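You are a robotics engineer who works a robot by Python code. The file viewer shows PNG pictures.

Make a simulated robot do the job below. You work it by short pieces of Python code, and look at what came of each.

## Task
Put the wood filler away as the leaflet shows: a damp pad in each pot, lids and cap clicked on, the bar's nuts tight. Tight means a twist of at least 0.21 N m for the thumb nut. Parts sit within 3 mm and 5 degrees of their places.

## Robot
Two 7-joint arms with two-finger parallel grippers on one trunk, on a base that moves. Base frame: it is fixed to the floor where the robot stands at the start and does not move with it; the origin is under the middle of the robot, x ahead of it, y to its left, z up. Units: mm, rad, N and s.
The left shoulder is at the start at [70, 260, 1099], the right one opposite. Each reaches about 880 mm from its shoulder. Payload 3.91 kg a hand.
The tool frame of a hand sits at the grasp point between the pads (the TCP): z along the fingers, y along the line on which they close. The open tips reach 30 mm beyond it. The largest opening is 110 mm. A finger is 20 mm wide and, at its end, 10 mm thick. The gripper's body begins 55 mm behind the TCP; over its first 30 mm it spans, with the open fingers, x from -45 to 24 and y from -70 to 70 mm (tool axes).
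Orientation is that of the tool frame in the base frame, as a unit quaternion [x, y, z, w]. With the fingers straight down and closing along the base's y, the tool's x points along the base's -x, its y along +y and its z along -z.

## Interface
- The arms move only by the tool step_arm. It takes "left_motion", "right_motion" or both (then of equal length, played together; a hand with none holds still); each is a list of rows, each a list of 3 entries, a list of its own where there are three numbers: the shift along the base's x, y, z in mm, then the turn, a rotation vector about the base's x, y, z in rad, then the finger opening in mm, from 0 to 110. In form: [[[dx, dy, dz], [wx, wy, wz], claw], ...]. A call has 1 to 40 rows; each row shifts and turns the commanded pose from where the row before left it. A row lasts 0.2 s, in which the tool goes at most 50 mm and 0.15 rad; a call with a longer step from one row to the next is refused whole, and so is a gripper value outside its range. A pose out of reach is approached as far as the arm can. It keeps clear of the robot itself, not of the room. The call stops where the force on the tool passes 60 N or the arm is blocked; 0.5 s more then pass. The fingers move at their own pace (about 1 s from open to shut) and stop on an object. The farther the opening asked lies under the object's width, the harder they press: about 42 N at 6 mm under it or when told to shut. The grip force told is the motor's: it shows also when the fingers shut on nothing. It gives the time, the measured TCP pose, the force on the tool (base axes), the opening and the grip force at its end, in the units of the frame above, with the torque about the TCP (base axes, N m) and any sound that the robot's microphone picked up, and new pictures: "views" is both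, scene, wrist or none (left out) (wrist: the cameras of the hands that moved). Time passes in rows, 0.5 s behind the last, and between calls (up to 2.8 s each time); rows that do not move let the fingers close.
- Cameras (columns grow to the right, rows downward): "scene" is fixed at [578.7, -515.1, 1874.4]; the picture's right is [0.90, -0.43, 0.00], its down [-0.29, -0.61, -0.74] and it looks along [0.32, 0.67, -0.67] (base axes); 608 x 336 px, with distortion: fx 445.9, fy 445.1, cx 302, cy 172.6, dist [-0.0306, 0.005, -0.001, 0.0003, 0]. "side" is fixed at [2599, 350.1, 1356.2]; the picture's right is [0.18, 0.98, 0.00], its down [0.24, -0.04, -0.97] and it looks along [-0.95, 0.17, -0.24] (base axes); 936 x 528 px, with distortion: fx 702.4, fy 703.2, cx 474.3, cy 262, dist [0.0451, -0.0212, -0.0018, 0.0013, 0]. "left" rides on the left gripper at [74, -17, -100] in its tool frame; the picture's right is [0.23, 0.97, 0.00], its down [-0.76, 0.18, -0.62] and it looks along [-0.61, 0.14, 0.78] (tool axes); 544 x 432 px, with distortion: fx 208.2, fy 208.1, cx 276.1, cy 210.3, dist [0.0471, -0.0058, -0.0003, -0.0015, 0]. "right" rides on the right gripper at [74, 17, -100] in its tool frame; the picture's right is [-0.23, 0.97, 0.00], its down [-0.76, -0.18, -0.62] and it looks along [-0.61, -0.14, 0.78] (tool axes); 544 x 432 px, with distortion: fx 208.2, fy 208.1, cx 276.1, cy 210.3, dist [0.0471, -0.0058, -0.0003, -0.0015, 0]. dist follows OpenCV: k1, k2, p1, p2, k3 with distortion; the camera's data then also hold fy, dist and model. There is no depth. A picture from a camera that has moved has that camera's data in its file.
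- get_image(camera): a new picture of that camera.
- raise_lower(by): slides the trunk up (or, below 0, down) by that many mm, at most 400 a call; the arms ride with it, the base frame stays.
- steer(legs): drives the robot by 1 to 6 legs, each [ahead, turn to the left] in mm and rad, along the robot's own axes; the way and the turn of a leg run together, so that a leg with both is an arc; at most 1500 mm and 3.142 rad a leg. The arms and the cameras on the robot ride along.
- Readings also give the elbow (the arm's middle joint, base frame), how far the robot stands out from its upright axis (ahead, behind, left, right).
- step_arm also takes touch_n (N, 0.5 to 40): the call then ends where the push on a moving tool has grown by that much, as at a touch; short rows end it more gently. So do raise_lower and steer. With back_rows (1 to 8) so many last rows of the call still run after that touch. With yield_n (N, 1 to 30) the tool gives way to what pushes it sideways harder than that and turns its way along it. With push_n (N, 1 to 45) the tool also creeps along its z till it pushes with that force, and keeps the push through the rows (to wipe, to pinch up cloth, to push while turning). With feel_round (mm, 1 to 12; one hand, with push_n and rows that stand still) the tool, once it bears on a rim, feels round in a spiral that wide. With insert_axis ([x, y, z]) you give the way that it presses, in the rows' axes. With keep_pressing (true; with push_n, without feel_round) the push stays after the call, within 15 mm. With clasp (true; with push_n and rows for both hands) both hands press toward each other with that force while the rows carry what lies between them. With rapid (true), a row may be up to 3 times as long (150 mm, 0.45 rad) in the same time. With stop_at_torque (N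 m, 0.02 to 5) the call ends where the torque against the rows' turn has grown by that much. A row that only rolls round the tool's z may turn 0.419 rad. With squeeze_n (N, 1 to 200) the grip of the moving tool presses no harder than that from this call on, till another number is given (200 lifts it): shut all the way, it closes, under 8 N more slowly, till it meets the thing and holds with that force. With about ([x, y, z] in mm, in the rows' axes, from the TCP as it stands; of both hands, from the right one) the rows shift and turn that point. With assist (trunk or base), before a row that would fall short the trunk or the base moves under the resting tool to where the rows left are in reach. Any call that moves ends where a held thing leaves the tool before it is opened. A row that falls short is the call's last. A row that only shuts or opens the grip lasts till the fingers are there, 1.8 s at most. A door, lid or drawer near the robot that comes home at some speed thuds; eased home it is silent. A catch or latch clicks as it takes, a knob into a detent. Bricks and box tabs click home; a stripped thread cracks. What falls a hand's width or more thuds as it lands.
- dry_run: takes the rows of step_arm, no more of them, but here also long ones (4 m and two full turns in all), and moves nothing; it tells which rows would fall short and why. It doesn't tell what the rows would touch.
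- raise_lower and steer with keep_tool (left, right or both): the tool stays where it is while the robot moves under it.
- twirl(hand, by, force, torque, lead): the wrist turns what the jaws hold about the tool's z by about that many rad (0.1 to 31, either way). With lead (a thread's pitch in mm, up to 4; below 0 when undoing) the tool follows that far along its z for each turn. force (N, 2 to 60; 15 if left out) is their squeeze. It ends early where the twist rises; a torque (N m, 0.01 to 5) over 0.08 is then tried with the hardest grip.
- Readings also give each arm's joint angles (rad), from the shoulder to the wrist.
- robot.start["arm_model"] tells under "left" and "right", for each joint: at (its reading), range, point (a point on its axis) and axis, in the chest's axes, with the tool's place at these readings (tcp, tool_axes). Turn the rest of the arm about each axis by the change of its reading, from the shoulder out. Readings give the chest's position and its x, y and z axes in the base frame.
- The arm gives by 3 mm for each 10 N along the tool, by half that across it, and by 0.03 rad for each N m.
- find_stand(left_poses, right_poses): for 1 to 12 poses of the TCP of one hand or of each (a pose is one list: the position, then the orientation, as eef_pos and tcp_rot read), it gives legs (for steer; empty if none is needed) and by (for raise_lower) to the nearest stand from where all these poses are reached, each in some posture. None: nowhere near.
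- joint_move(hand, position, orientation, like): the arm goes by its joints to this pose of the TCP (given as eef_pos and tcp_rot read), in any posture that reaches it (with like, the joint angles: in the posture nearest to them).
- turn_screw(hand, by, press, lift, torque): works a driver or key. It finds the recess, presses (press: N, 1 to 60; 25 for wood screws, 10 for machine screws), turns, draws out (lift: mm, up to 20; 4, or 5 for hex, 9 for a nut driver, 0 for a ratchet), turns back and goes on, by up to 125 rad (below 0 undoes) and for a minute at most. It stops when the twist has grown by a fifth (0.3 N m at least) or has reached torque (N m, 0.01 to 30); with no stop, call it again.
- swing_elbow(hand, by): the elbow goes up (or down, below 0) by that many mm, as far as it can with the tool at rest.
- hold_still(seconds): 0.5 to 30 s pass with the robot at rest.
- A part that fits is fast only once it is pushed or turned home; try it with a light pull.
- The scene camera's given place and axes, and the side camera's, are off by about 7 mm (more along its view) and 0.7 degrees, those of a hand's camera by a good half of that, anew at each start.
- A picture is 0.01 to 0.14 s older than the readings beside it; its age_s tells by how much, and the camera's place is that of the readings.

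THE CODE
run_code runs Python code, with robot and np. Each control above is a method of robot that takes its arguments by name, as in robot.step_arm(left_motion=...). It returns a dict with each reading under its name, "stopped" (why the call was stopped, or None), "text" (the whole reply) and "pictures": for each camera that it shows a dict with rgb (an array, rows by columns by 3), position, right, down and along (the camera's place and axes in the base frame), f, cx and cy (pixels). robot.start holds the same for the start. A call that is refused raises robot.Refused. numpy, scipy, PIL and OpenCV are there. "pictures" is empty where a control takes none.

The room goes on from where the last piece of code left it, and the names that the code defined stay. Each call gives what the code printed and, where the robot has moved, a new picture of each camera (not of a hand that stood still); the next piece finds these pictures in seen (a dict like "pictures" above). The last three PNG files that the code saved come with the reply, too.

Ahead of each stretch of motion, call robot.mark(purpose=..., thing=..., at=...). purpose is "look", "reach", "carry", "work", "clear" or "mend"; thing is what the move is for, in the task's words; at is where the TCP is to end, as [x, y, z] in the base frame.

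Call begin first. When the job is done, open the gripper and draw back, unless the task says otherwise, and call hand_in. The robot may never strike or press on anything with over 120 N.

Request:
begin()

```text
The code runs in /workdir/runs/start0.
t: 0.0
left_eef_pos: [513.3, 370.9, 1235.1]
left_tcp_rot: [0.0, 1.0, 0.001, 0.0]
left_wrist_force: [0.3, 0.9, -0.3]
left_moment: [0.03, 0.04, -0.01]
left_grip_width: 110.2
left_finger_force: 0.1
left_joint angles: [2.655, 0.059, 2.501, 1.168, 1.461, 1.33, -2.286]
left_elbow: [270.3, 301.3, 1418.5]
right_eef_pos: [312.0, -44.7, 1149.5]
right_tcp_rot: [0.0, 1.0, 0.001, 0.001]
right_wrist_force: [0.7, 0.1, 0.1]
right_moment: [0.02, 0.0, 0.03]
right_grip_width: 110.3
right_finger_force: 0.1
right_joint angles: [2.468, 0.192, -1.44, 2.042, -1.335, 0.906, -2.684]
right_elbow: [301.6, -302.3, 1396.8]
trunk travel left (down, up): [-609.0, 331.0]
robot x, y, heading: [0.8, 1.9, 0.004]
stands out: [567.0, 284.0, 487.0, 369.0]
chest position: [-0.4, 0.9, 1098.5]
chest axes: [[1.0, 0.0, -0.0001], [0.0, 1.0, -0.0001], [0.0001, 0.0001, 1.0]]
at 0 s; pictures: scene, right, left, side
```

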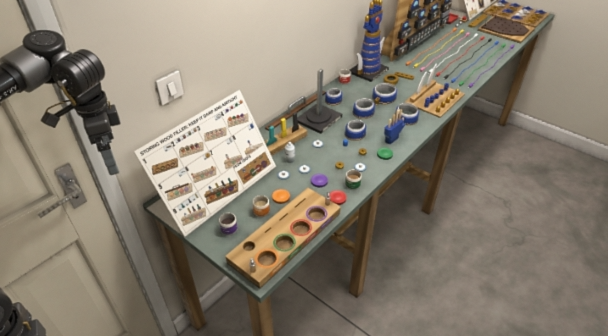

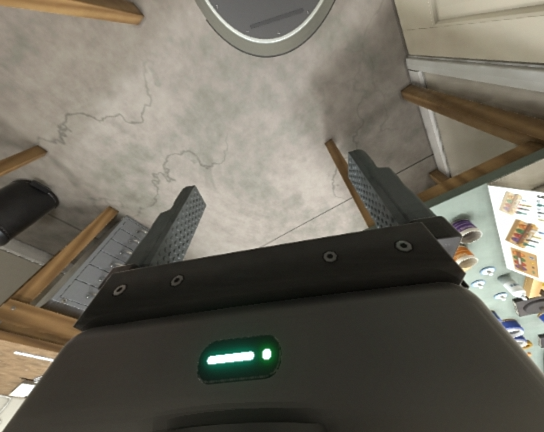

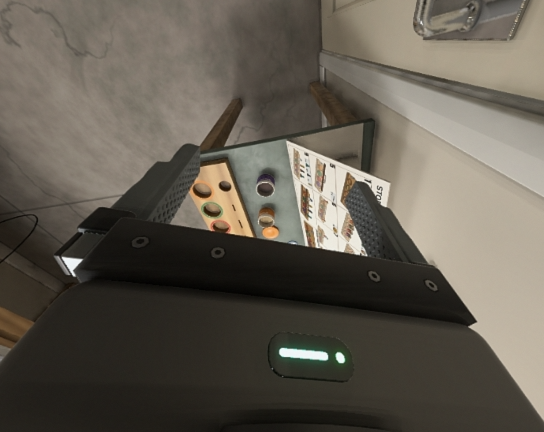

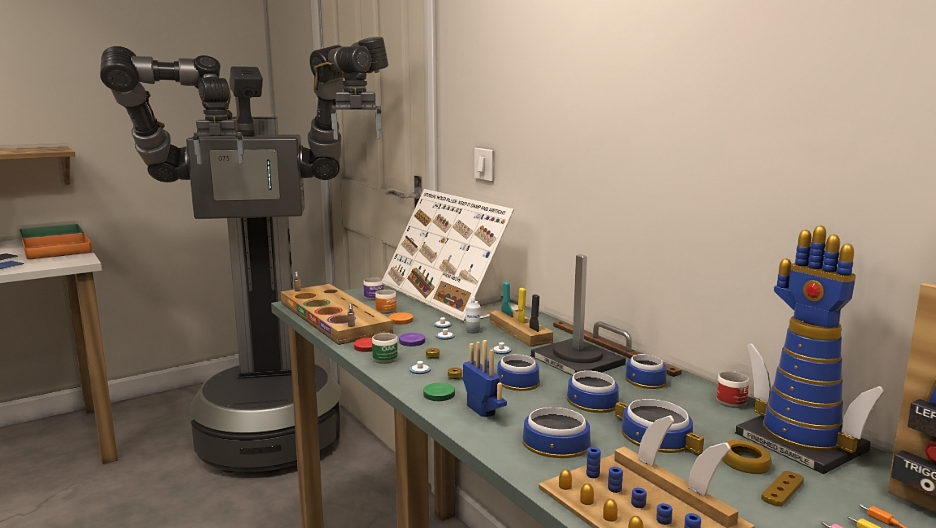

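```python
import numpy as np, cv2, os
from PIL import Image
print(os.getcwd())
S=robot.start
print(S.keys())
for k,v in S['pictures'].items():
    print(k,{a:(b if a!='rgb' else b.shape) for a,b in v.items()})
print(S['arm_model'])
def crop(p,x0,y0,x1,y1,s,name):
    im=Image.fromarray(p['rgb'] if isinstance(p,dict) else p).crop((x0,y0,x1,y1))
    im=im.resize((int((x1-x0)*s),int((y1-y0)*s)),Image.BICUBIC); im.save(name)
crop(S['pictures']['scene'],130,80,290,245,6,'a.png')
crop(S['pictures']['side'],370,180,530,330,6,'b.png')
crop(S['pictures']['scene'],200,60,440,300,4.5,'c.png')
```

```text
/workdir/runs/start0
dict_keys(['stopped', 'text', 't', 'left_eef_pos', 'left_tcp_rot', 'left_wrist_force', 'left_moment', 'left_grip_width', 'left_finger_force', 'left_joint angles', 'left_elbow', 'right_eef_pos', 'right_tcp_rot', 'right_wrist_force', 'right_moment', 'right_grip_width', 'right_finger_force', 'right_joint angles', 'right_elbow', 'trunk travel left (down, up)', 'robot x, y, heading', 'stands out', 'chest position', 'chest axes', 'pictures', 'arm_model'])
scene {'position': array([ 578.7, -515.1, 1874.4]), 'right': array([ 0.9012, -0.4333,  0.    ]), 'down': array([-0.2913, -0.6059, -0.7403]), 'along': array([ 0.3208,  0.6672, -0.6723]), 'f': 445.9, 'cx': 302.0, 'cy': 172.6, 'fy': 445.1, 'dist': array([-0.0306,  0.005 , -0.001 ,  0.0003,  0.    ]), 'model': 'radial', 'age_s': 0.039, 'rgb': (336, 608, 3)}
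right {'position': array([ 239.7,  -27.7, 1250.5]), 'right': array([0.2281, 0.9736, 0.001 ]), 'down': array([ 0.761 , -0.179 ,  0.6235]), 'along': array([ 0.6072, -0.1416, -0.7818]), 'f': 208.2, 'cx': 276.1, 'cy': 210.3, 'fy': 208.1, 'dist': array([ 0.0471, -0.0058, -0.0003, -0.0015,  0.    ]), 'model': 'radial', 'age_s': 0.044, 'rgb': (432, 544, 3)}
left {'position': array([ 439. ,  353.6, 1336.2]), 'right': array([-2.273e-01,  9.738e-01, -5.000e-04]), 'down': array([0.7618, 0.1781, 0.6228]), 'along': array([ 0.6066,  0.1412, -0.7823]), 'f': 208.2, 'cx': 276.1, 'cy': 210.3, 'fy': 208.1, 'dist': array([ 0.0471, -0.0058, -0.0003, -0.0015,  0.    ]), 'model': 'radial', 'age_s': 0.036, 'rgb': (432, 544, 3)}
side {'position': array([2599. ,  350.1, 1356.2]), 'right': array([0.1761, 0.9844, 0.    ]), 'down': array([ 0.2403, -0.043 , -0.9698]), 'along': array([-0.9546,  0.1708, -0.2441]), 'f': 702.4, 'cx': 474.3, 'cy': 262.0, 'fy': 703.2, 'dist': array([ 0.0451, -0.0212, -0.0018,  0.0013,  0.    ]), 'model': 'radial', 'age_s': 0.055, 'rgb': (528, 936, 3)}
{'left': {'at': [2.65534, 0.05864, 2.50141, 1.16675, 1.45997, 1.32942, -2.28673], 'range': [[-1.15192, 2.96706], [-0.40143, 2.56563], [-2.56563, 2.56563], [0.03491, 2.51327], [-1.46608, 1.46608], [-2.00713, 2.00713], [-3.00197, 3.00197]], 'point': [[69.8, 187.7, 0.1], [69.8, 260.0, 0.1], [122.8, 266.7, 100.3], [267.8, 300.7, 321.5], [463.0, 427.7, 345.6], [512.4, 370.9, 327.1], [512.5, 370.9, 272.1]], 'axis': [[0.0, -1.0, -0.0001], [-0.8842, 0.0, 0.4672], [-0.4664, -0.0586, -0.8826], [-0.5501, 0.8006, 0.2376], [-0.1565, 0.1806, -0.971], [0.7545, 0.6563, 0.0004], [-0.0003, -0.0003, 1.0]], 'slides': [False, False, False, False, False, False, False], 'tcp': [512.5, 370.9, 137.1], 'tool_axes': [[-1.0, 0.0, -0.0003], [0.0, 1.0, 0.0003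], [0.0003, 0.0003, -1.0]]}, 'right': {'at': [2.4672, 0.19111, -1.4392, 2.04134, -1.33448, 0.9053, -2.68449], 'range': [[-1.15192, 2.96706], [-0.40143, 2.56563], [-2.56563, 2.56563], [0.03491, 2.51327], [-1.46608, 1.46608], [-2.00713, 2.00713], [-3.00197, 3.00197]], 'point': [[69.8, -187.9, 0.1], [69.8, -260.3, 0.1], [139.4, -281.8, 87.1], [302.2, -302.0, 297.4], [258.0, -72.2, 288.5], [312.8, -45.2, 240.7], [312.8, -45.1, 185.7]], 'axis': [[0.0, -1.0, -0.0001], [0.7812, 0.0001, -0.6243], [0.6129, -0.19, 0.7669], [-0.79, -0.129, 0.5994], [0.5532, 0.2718, 0.7875], [-0.4421, 0.897, 0.001], [0.0008, 0.0015, -1.0]], 'slides': [False, False, False, False, False, False, False], 'tcp': [312.9, -44.9, 50.7], 'tool_axes': [[-1.0, -0.0008, -0.0008], [-0.0008, 1.0, 0.0015], [0.0008, 0.0015, -1.0]]}}
at 0 s; pictures: a.png, b.png, c.png
```

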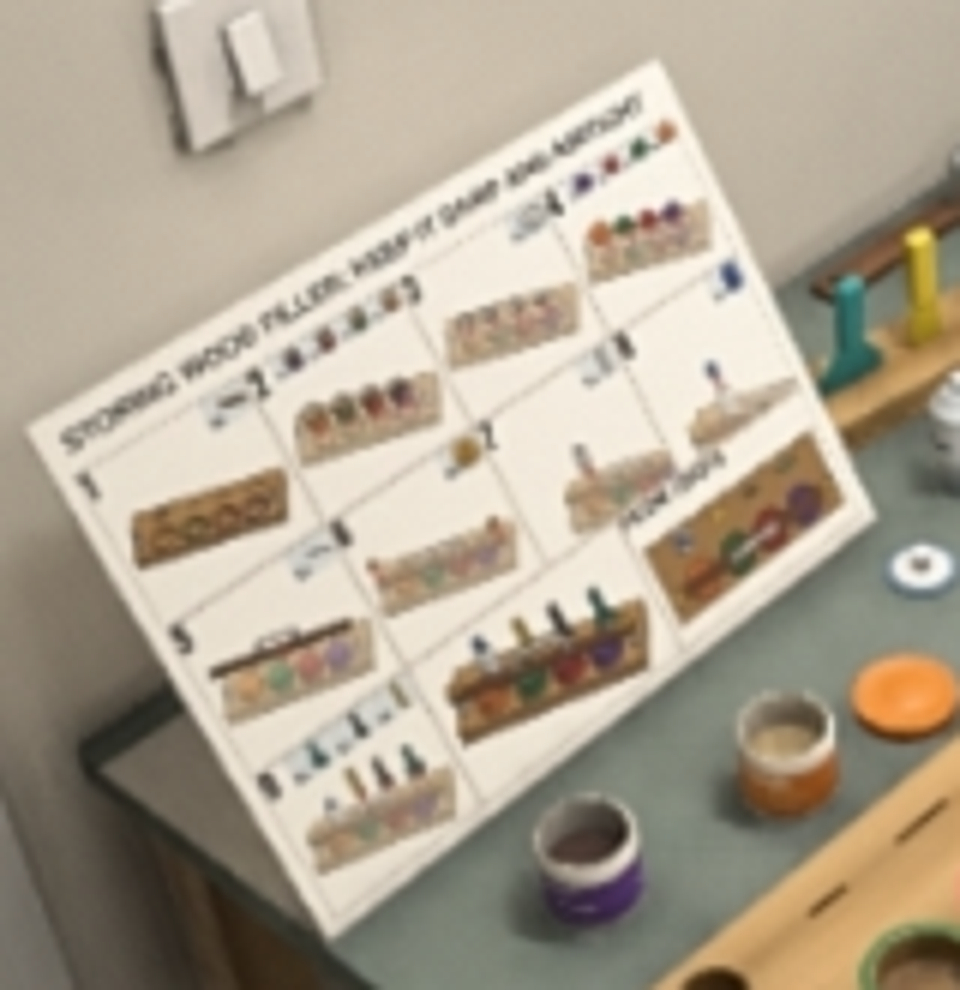

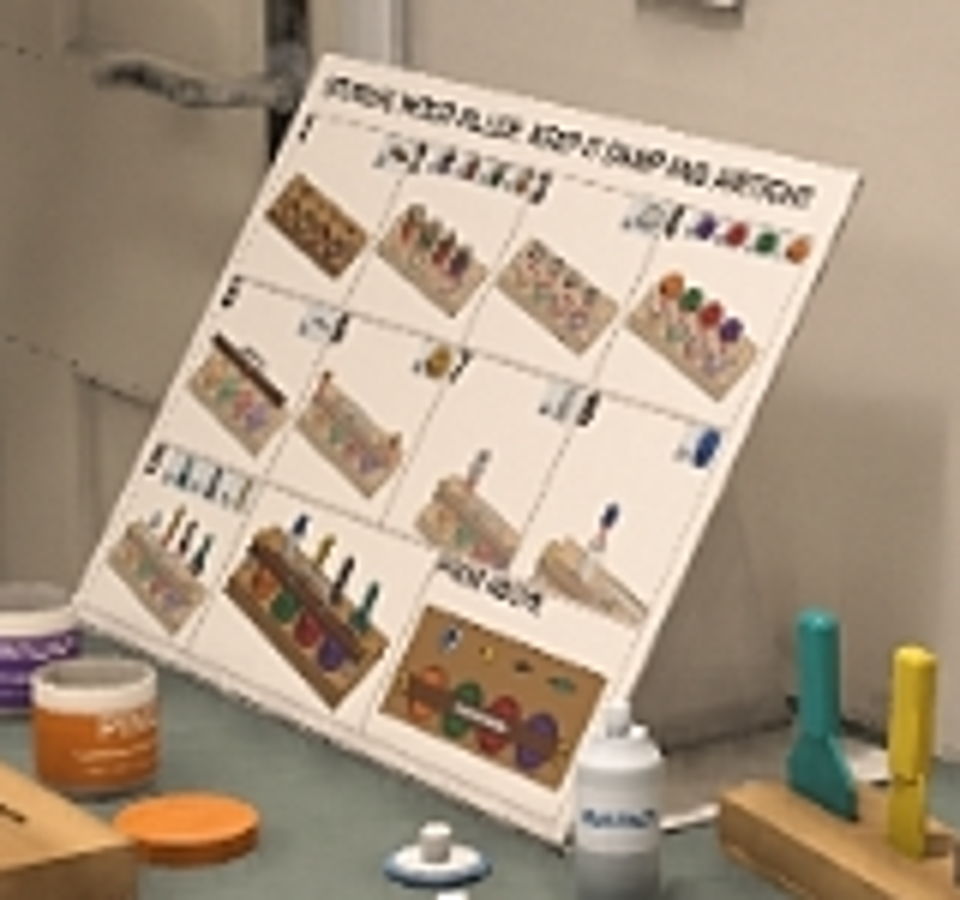

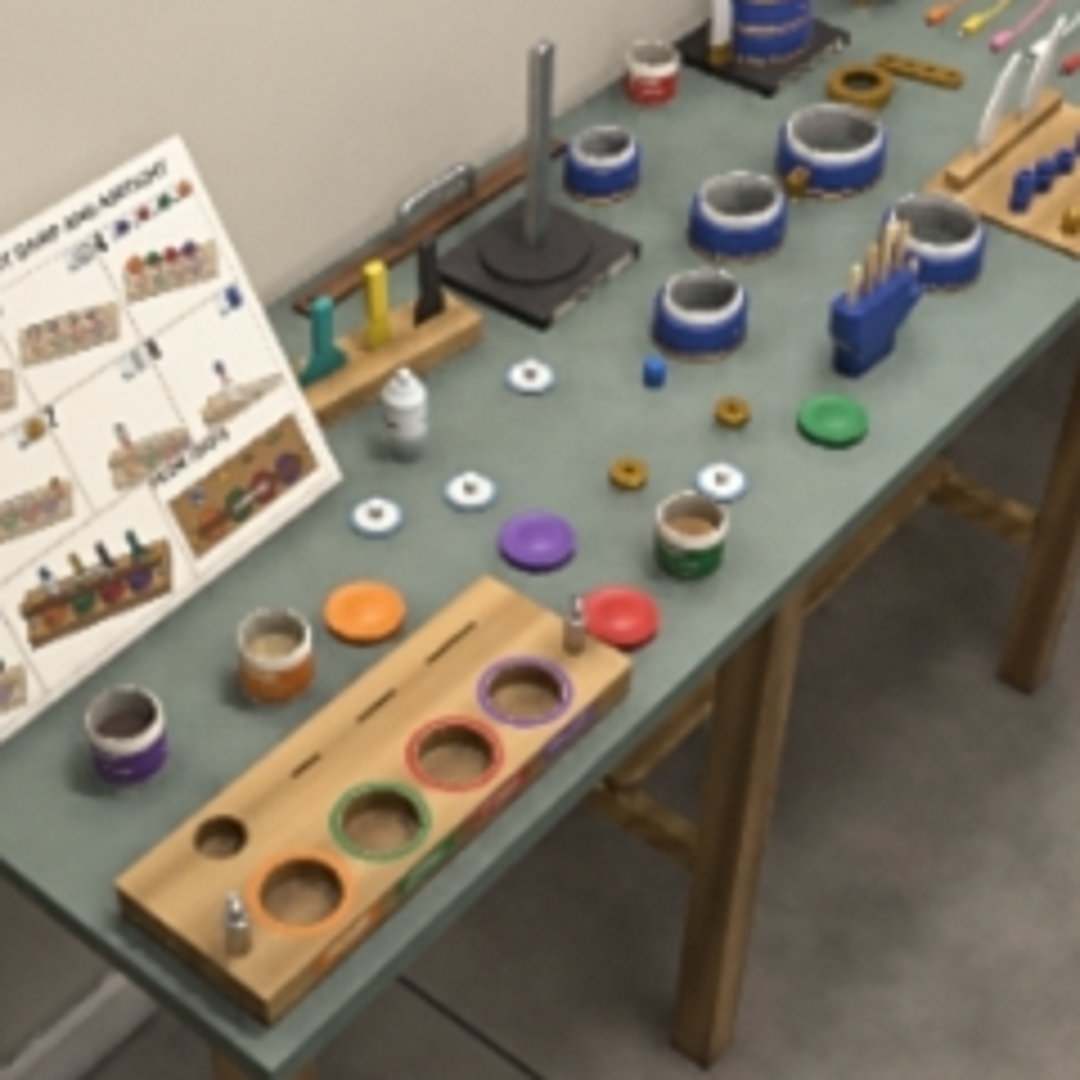

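```python
def getp(cam):
    r=robot.get_image(camera=cam)
    return r['pictures'][cam]
def avg(cam,n=6):
    ps=[getp(cam) for i in range(n)]
    p=dict(ps[-1]); p['rgb']=np.clip(np.mean([q['rgb'].astype(float) for q in ps],0)+.5,0,255).astype(np.uint8)
    return p
r=robot.get_image(camera='scene'); print(r.keys(), r['text'])
sc0=avg('scene',8); sd0=avg('side',8)
crop(sd0,260,240,560,430,4.5,'a.png')
crop(sd0,480,230,800,440,4.5,'b.png')
crop(sc0,250,60,410,220,7,'c.png')
```

```text
dict_keys(['stopped', 'text', 'taken', 'pictures']) taken
at 0 s; pictures: a.png, b.png, c.png
```

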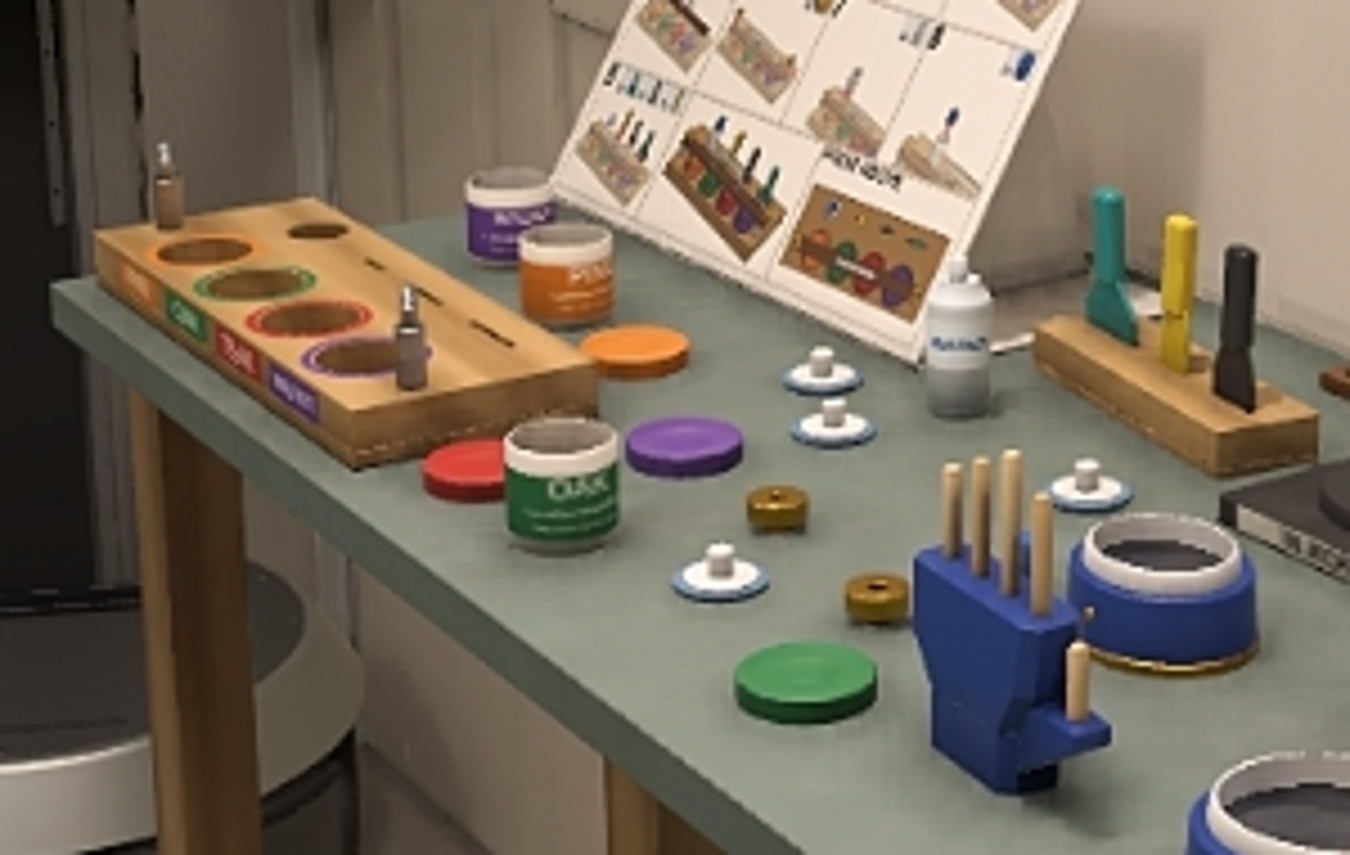

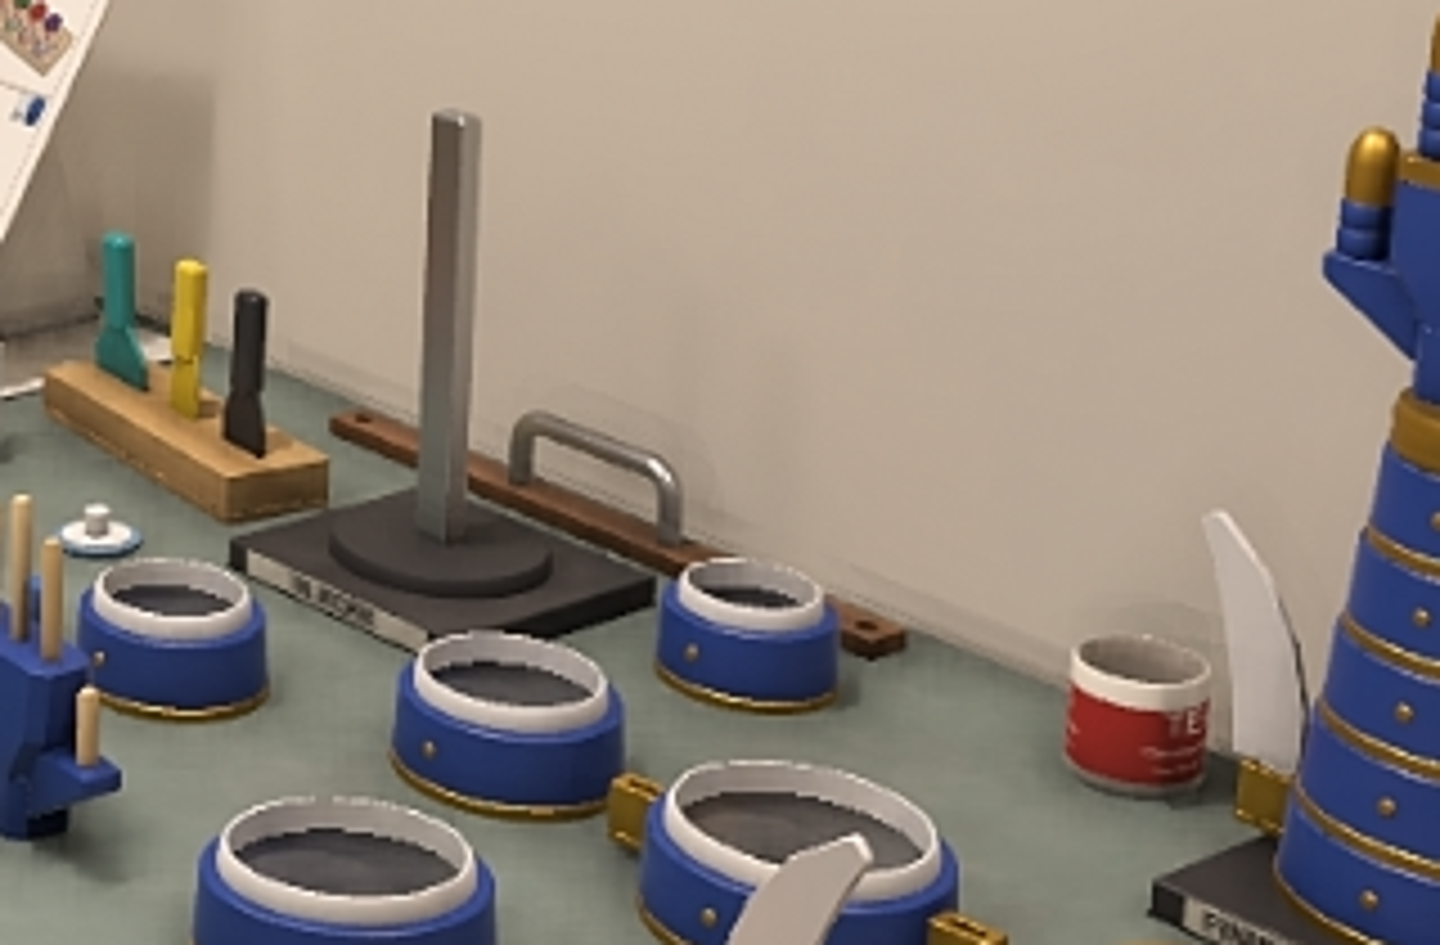

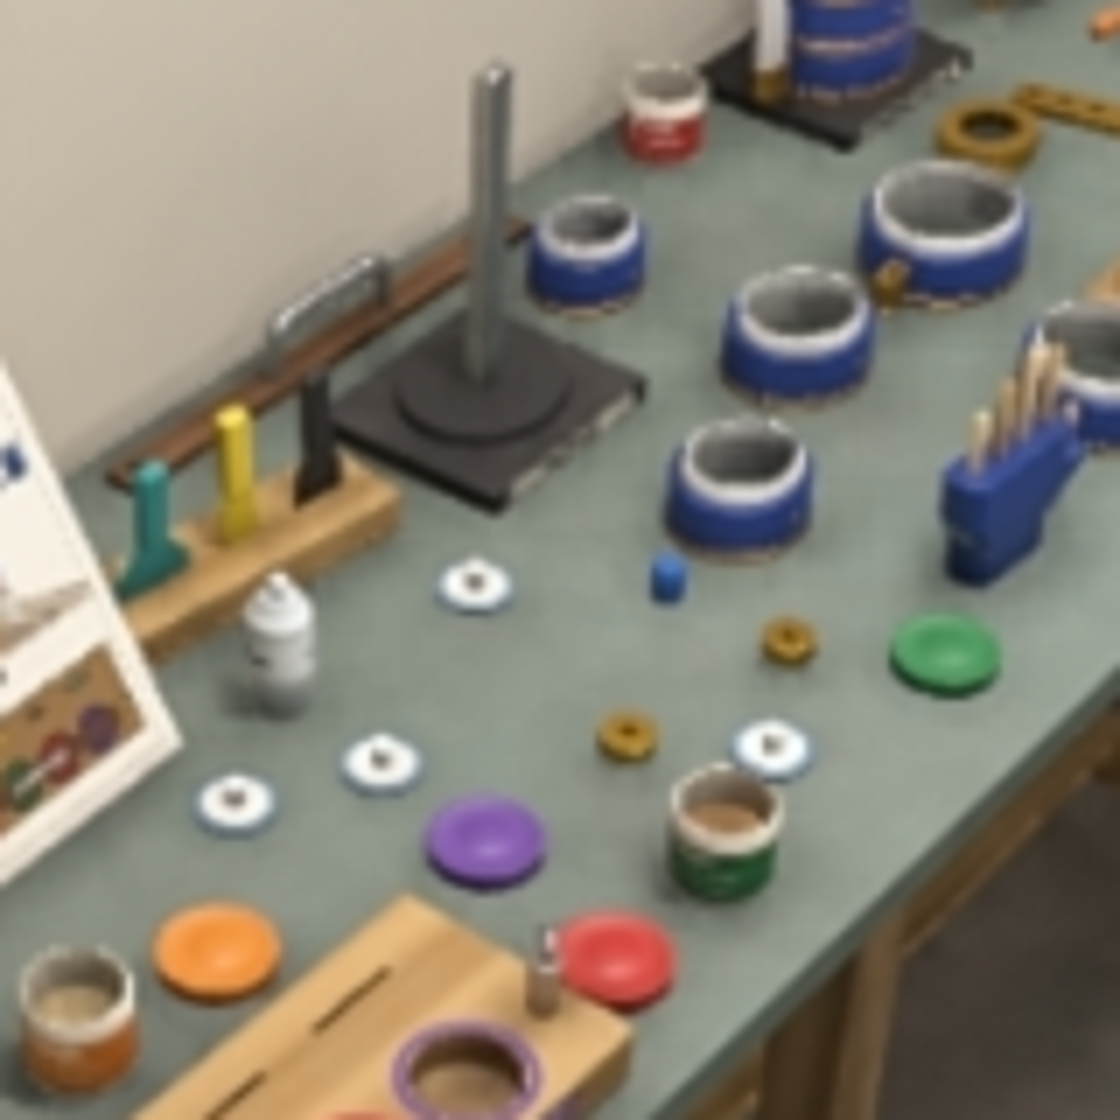

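```python
from scipy.spatial.transform import Rotation as Ro
from scipy.optimize import least_squares
np.set_printoptions(precision=2,suppress=True,linewidth=160)
def Kof(p): return np.array([[p['f'],0,p['cx']],[0,p.get('fy',p['f']),p['cy']],[0,0,1.]])
def Rof(p):
    R=np.array([p['right'],p['down'],p['along']],float).T
    U,_,Vt=np.linalg.svd(R); return U@Vt
def ray(p,uv):
    x=cv2.undistortPointsIter(np.array([[uv]],float),Kof(p),np.array(p['dist'],float),None,None,(cv2.TERM_CRITERIA_COUNT|cv2.TERM_CRITERIA_EPS,50,1e-9))[0,0]
    d=Rof(p)@np.array([x[0],x[1],1]); return np.array(p['position'],float),d/np.linalg.norm(d)
def proj(p,X):
    X=np.atleast_2d(np.array(X,float)); c=(X-p['position'])@Rof(p)
    x=c[:,0]/c[:,2]; y=c[:,1]/c[:,2]; r2=x*x+y*y; k1,k2,p1,p2,k3=p['dist']
    f=1+k1*r2+k2*r2*r2+k3*r2**3
    xd=x*f+2*p1*x*y+p2*(r2+2*x*x); yd=y*f+p1*(r2+2*y*y)+2*p2*x*y
    return np.stack([p['f']*xd+p['cx'],p.get('fy',p['f'])*yd+p['cy']],1)
def onz(p,uv,z):
    o,d=ray(p,uv); return o+d*(z-o[2])/d[2]
def tri(obs):
    A=np.zeros((3,3));b=np.zeros(3);rs=[ray(p,uv) for p,uv in obs]
    for o,d in rs:
        M=np.eye(3)-np.outer(d,d);A+=M;b+=M@o
    X=np.linalg.solve(A,b)
    return X,[round(float(np.linalg.norm(np.cross(X-o,d))),1) for o,d in rs]
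def cp(x0,y0,s): return lambda u,v:(x0+u/s-.5,y0+v/s-.5)
A=cp(200,60,4.5);C=cp(250,60,7);a=cp(260,240,4.5);b=cp(480,230,4.5)
pairs={
'rackFL':(A(270,992),a(95,232)),'rackFR':(A(631,655),a(354,411)),'rackBR':(A(487,574),a(597,362)),'rackBL':(A(116,882),a(312,197)),
'wO':(A(300,891),a(204,250)),'wG':(A(380,821),a(254,283)),'wR':(A(454,753),a(310,318)),'wP':(A(524,690),a(367,356)),'wB':(A(220,835),a(318,231)),
'studL':(A(232,895),a(164,143)),'studR':(A(578,598),a(408,287)),
'potP':(A(125,714),a(509,179)),'potO':(A(274,636),a(566,235)),'potG':(C(726,797),a(562,436)),'potR':(C(665,87),b(1140,659)),
'lidO':(C(217,945),a(634,345)),'lidP':(C(486,835),a(684,439)),'lidR':(C(614,954),a(481,462)),'lidG':(C(946,649),a(806,672)),
'pad1':(C(233,785),a(821,350)),'pad2':(C(381,745),a(834,401)),'pad3':(C(475,567),a(1087,463)),'pad4':(C(774,731),a(720,548)),
'nut1':(C(628,730),a(778,496)),'nut2':(C(790,635),a(878,585)),
'bottle':(C(277,575),a(958,258)),'kT':(C(152,466),a(1107,190)),'kY':(C(234,410),a(1180,218)),'kK':(C(315,374),a(1240,247)),
'post':(C(494,68),b(456,114)),'barL':(C(128,466),b(363,417)),'hanL':(C(277,328),b(530,417)),'hanR':(C(376,264),b(662,467)),
'tableFL':(A(272,1072),a(52,284)),'s1':(A(306,766),a(376,264)),'s2':(A(377,706),a(428,297)),'s3':(A(451,643),a(493,333)),
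'cap':(C(669,560),b(35,580)),'blkFR':(C(402,492),b(224,478)),
}
P0={}
for k,(u,v) in pairs.items():
    X,e=tri([(sc0,u),(sd0,v)]);P0[k]=X;print(k,X,e)
```

```text
rackFL [779.15 166.09 837.17] [3.1, 3.1]
rackFR [1114.89  316.59  837.57] [4.2, 4.2]
rackBR [1059.53  436.85  836.55] [3.6, 3.6]
rackBL [721.11 287.06 835.91] [2.8, 2.8]
wO [824.56 229.35 836.37] [2.8, 2.8]
wG [893.51 259.5  836.29] [2.6, 2.6]
wR [962.52 291.15 836.53] [2.7, 2.7]
wP [1031.42  321.46  836.81] [3.1, 3.1]
wB [794.62 292.71 836.27] [3.7, 3.7]
studL [774.33 207.35 887.28] [3.1, 3.1]
studR [1082.6   342.91  887.64] [2.0, 2.0]
potP [769.06 403.77 855.15] [3.3, 3.3]
potO [888.14 430.54 853.69] [3.0, 3.0]
potG [1218.75  411.54  856.04] [4.0, 4.0]
potR [1527.23 1012.14  857.19] [5.9, 5.9]
lidO [971.24 462.32 815.64] [4.4, 4.4]
lidP [1122.37  475.43  815.75] [4.2, 4.2]
lidR [1139.3   375.54  816.08] [3.7, 3.7]
lidG [1408.48  498.81  816.5 ] [3.3, 3.3]
pad1 [1021.03  556.71  823.25] [3.6, 3.6]
pad2 [1101.32  552.5   822.94] [3.4, 3.4]
pad3 [1210.22  659.78  823.89] [4.3, 4.3]
pad4 [1287.23  475.68  823.3 ] [2.9, 2.9]
nut1 [1221.48  509.92  820.96] [3.6, 3.6]
nut2 [1336.08  539.49  821.65] [3.4, 3.4]
bottle [1076.96  621.74  889.17] [5.8, 5.8]
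kT [1044.6   706.2   911.99] [5.5, 5.5]
kY [1102.3   731.52  912.59] [6.2, 6.2]
kK [1156.24  747.52  911.16] [4.7, 4.7]
post [1290.13  804.12 1032.06] [6.4, 6.4]
barL [1078.46  832.73  816.46] [6.5, 6.5]
hanL [1192.69  880.45  850.5 ] [4.2, 4.2]
hanR [1273.73  915.81  851.28] [4.2, 4.2]
tableFL [765.49 137.12 802.06] [1.4, 1.4]
s1 [867.79 324.95 835.78] [2.4, 2.4]
s2 [933.04 353.27 835.72] [3.0, 3.0]
s3 [1005.07  385.56  836.56] [2.7, 2.7]
cap [1304.3   612.07  828.94] [5.7, 5.7]
blkFR [1198.92  725.75  832.02] [5.8, 5.8]
at 0 s; pictures: none, as the robot has not moved
```

```python
crop(sc0,130,60,608,336,3,'a.png')
crop(sd0,0,200,560,528,2.5,'b.png')
def rect(p,quad,W,H):
    M=cv2.getPerspectiveTransform(np.float32([[0,0],[W,0],[W,H],[0,H]]),np.float32(quad))
    return cv2.warpPerspective(p['rgb'],M,(W,H),flags=cv2.INTER_LANCZOS4|cv2.WARP_INVERSE_MAP)
f1=cp(130,80,6);f2=cp(370,180,6)
q1=[f1(24,424),f1(656,58),f1(876,518),f1(330,940)];q2=[f2(325,54),f2(860,174),f2(563,846),f2(66,618)]
for u,v in zip(q1,q2): print(tri([(sc0,u),(sd0,v)]))
Image.fromarray(np.vstack([rect(sc0,q1,1100,780),rect(sd0,q2,1100,780)])).save('c.png')
```

```text
(array([ 570.66,  567.19, 1069.46]), [6.5, 6.5])
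(array([ 949.87,  743.84, 1069.8 ]), [6.3, 6.3])
(array([1015.31,  609.34,  810.4 ]), [4.0, 4.0])
(array([635.05, 430.47, 808.46]), [4.5, 4.5])
at 0 s; pictures: a.png, b.png, c.png
```

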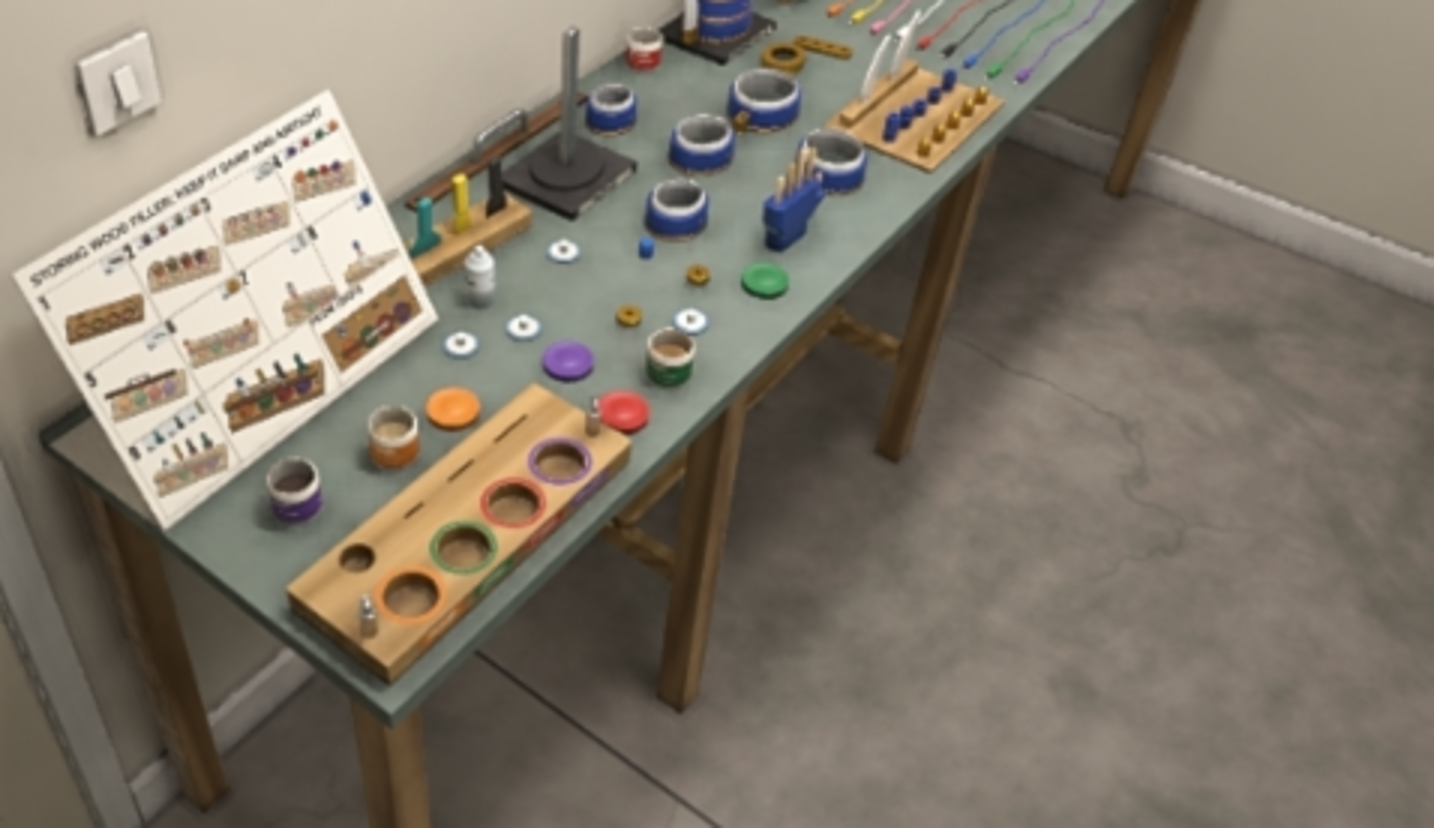

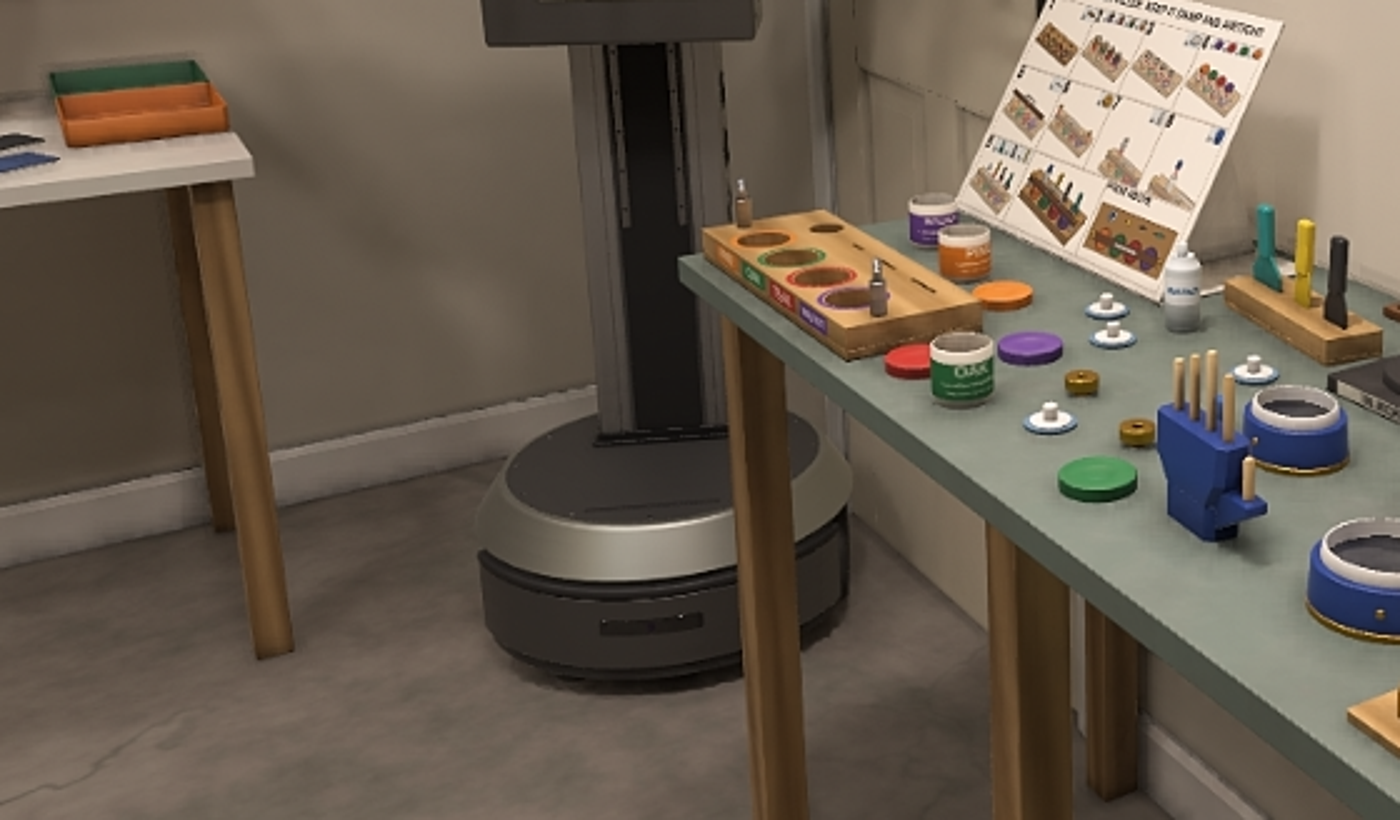

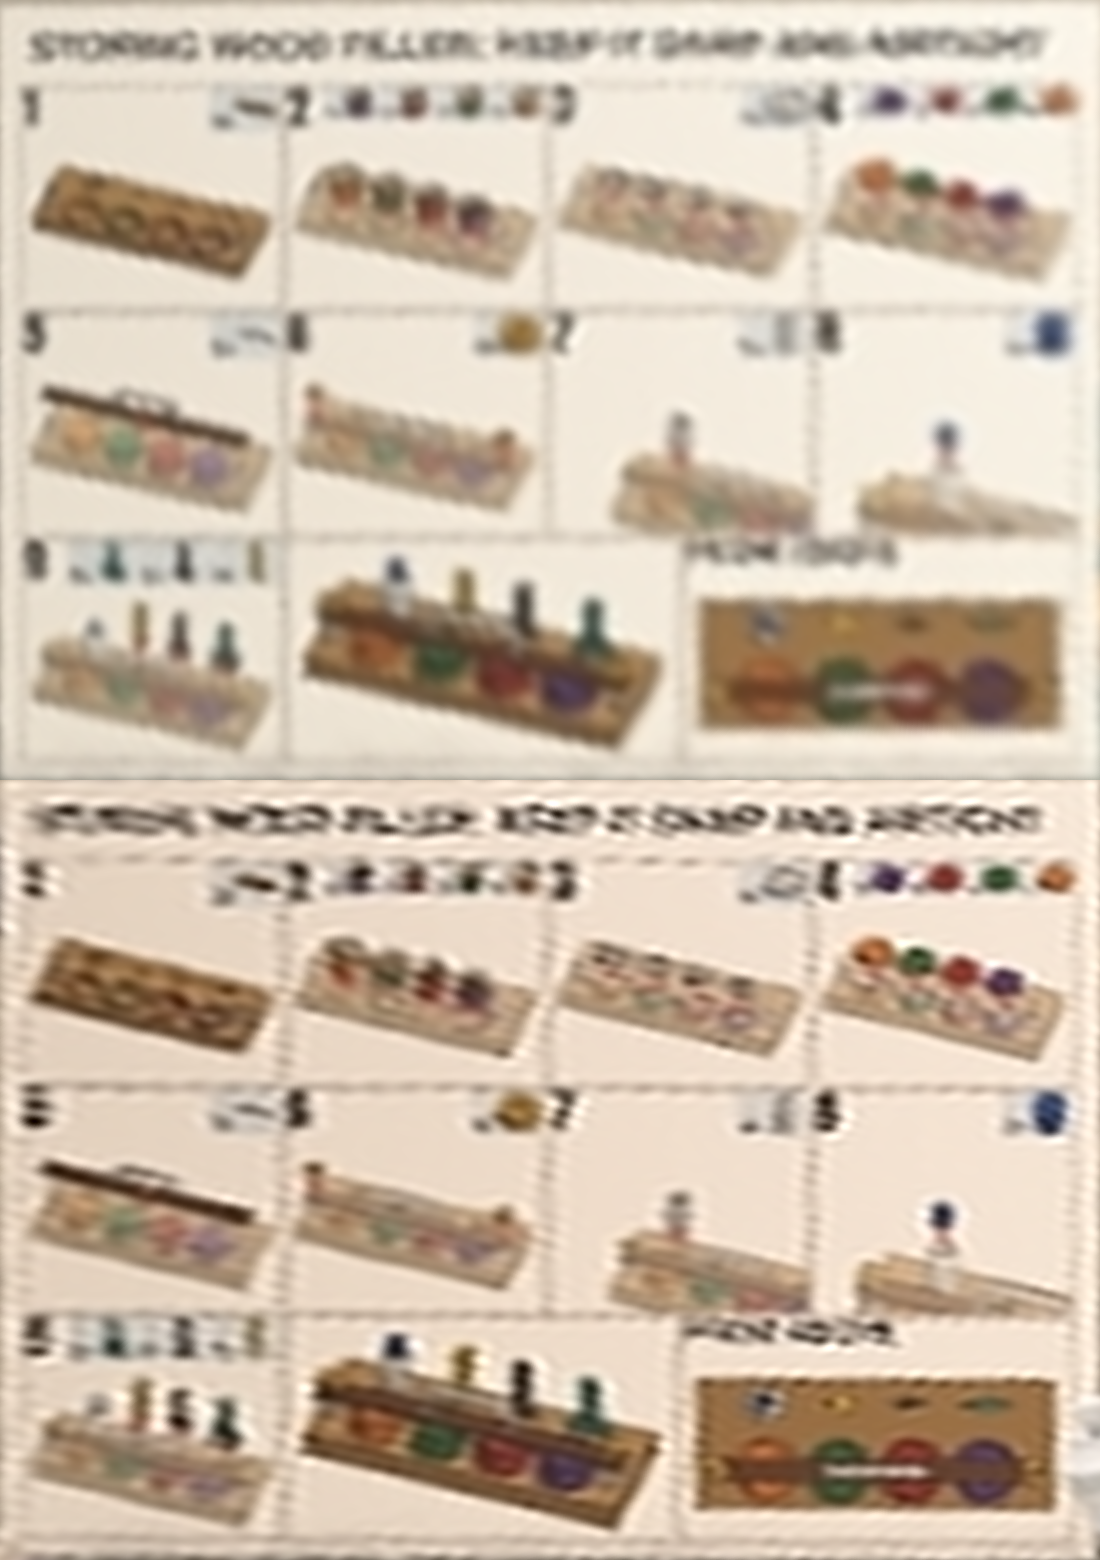

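```python
TH=np.arctan2(321.46-229.35,1031.42-824.56); print(np.degrees(TH))
TH=np.radians(24.0)
U=np.array([np.cos(TH),np.sin(TH),0]);V=np.array([-np.sin(TH),np.cos(TH),0]);Z=np.array([0,0,1.]);O=np.array([779.,166.,0])
RB=np.array([U,V,Z]).T
def toB(X): return (np.array(X,float)-O)@RB
def toW(b): return O+np.array(b,float)@RB.T
for k,X in P0.items(): print(k,toB(X))
f=cp(130,60,3);g=cp(0,200,2.5)
for n,uv in dict(legBL=f(205,810),leg2=f(682,711),leg2l=f(658,695),leg2r=f(698,698),leg3=f(895,463),leg4=f(1120,198)).items(): print(n,toB(onz(sc0,uv,0)))
for n,uv in dict(ol1=g(258,660),ol1r=g(295,652),ol2=g(222,532),basef=g(660,685),legB2=g(1105,800)).items(): X=onz(sd0,uv,0);print(n,X,toB(X))
for z in (750,800):
  for uv in (g(252,157),g(232,133),g(0,187)): X=onz(sd0,uv,z);print('otab',X,toB(X))
print('robot',toB([0,0,0]))
Image.fromarray(S['pictures']['right']['rgb'][::-1,::-1]).resize((1088,864),Image.BICUBIC).save('a.png')
Image.fromarray(S['pictures']['left']['rgb'][::-1,::-1]).resize((1632,1296),Image.BICUBIC).save('b.png')
```

```text
24.00231017463642
rackFL [  0.18   0.02 837.17]
rackFR [368.1    0.95 837.57]
rackBR [366.44 133.33 836.55]
rackBL [ -3.65 134.14 835.91]
wO [ 67.39  39.35 836.37]
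wG [142.64  38.84 836.29]
wR [218.56  39.68 836.53]
wP [293.83  39.36 836.81]
wB [ 65.8  109.41 836.27]
studL [ 12.55  39.67 887.28]
studR [349.31  38.13 887.64]
potP [ 87.62 221.25 855.15]
potO [207.3  197.28 853.69]
potG [501.6   45.45 856.04]
potR [1027.7   468.66  857.19]
lidO [296.15 192.51 815.64]
lidP [439.55 143.02 815.75]
lidR [414.37  44.87 816.08]
lidG [710.43  48.01 816.5 ]
pad1 [380.02 258.49 823.25]
pad2 [451.66 221.99 822.94]
pad3 [594.78 275.7  823.89]
pad4 [590.25  76.19 823.3 ]
nut1 [544.11 134.21 820.96]
nut2 [660.83 114.61 821.65]
bottle [457.56 295.15 889.17]
kT [462.36 385.47 911.99]
kY [525.36 385.13 912.59]
kK [581.16 377.81 911.16]
post [ 726.49  375.05 1032.06]
barL [544.75 487.29 816.46]
hanL [668.52 484.42 850.5 ]
hanR [756.94 483.76 851.28]
tableFL [-24.09 -20.89 802.06]
s1 [145.76 109.09 835.78]
s2 [216.89 108.43 835.72]
s3 [295.83 108.62 836.56]
cap [661.32 193.85 828.94]
blkFR [611.29 340.56 832.02]
legBL [  1.8  469.42   0.  ]
leg2 [608.3   20.96   0.  ]
leg2l [607.56  67.73   0.  ]
leg2r [644.65  15.14   0.  ]
leg3 [1310.03   22.91    0.  ]
leg4 [2419.63   27.14    0.  ]
ol1 [  44.74 -581.76    0.  ] [-974.92 -384.46    0.  ]
ol1r [  30.53 -535.69   -0.  ] [-969.16 -336.59   -0.  ]
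ol2 [-414.78 -777.58   -0.  ] [-1474.36  -376.45    -0.  ]
basef [225.86   4.72   0.  ] [-570.91   77.64    0.  ]
legB2 [614.04 597.68   0.  ] [ 24.88 461.45   0.  ]
otab [   7.53 -512.94  750.  ] [-980.92 -306.46  750.  ]
otab [-152.3  -588.64  750.  ] [-1157.72  -310.6    750.  ]
otab [ 124.66 -777.79  750.  ] [-981.65 -596.05  750.  ]
otab [ 221.28 -441.76  800.  ] [-756.7  -328.37  800.  ]
otab [  74.63 -511.21  800.  ] [-918.92 -332.17  800.  ]
otab [ 328.74 -684.76  800.  ] [-757.37 -594.07  800.  ]
robot [-779.17  165.2     0.  ]
at 0 s; pictures: a.png, b.png
```

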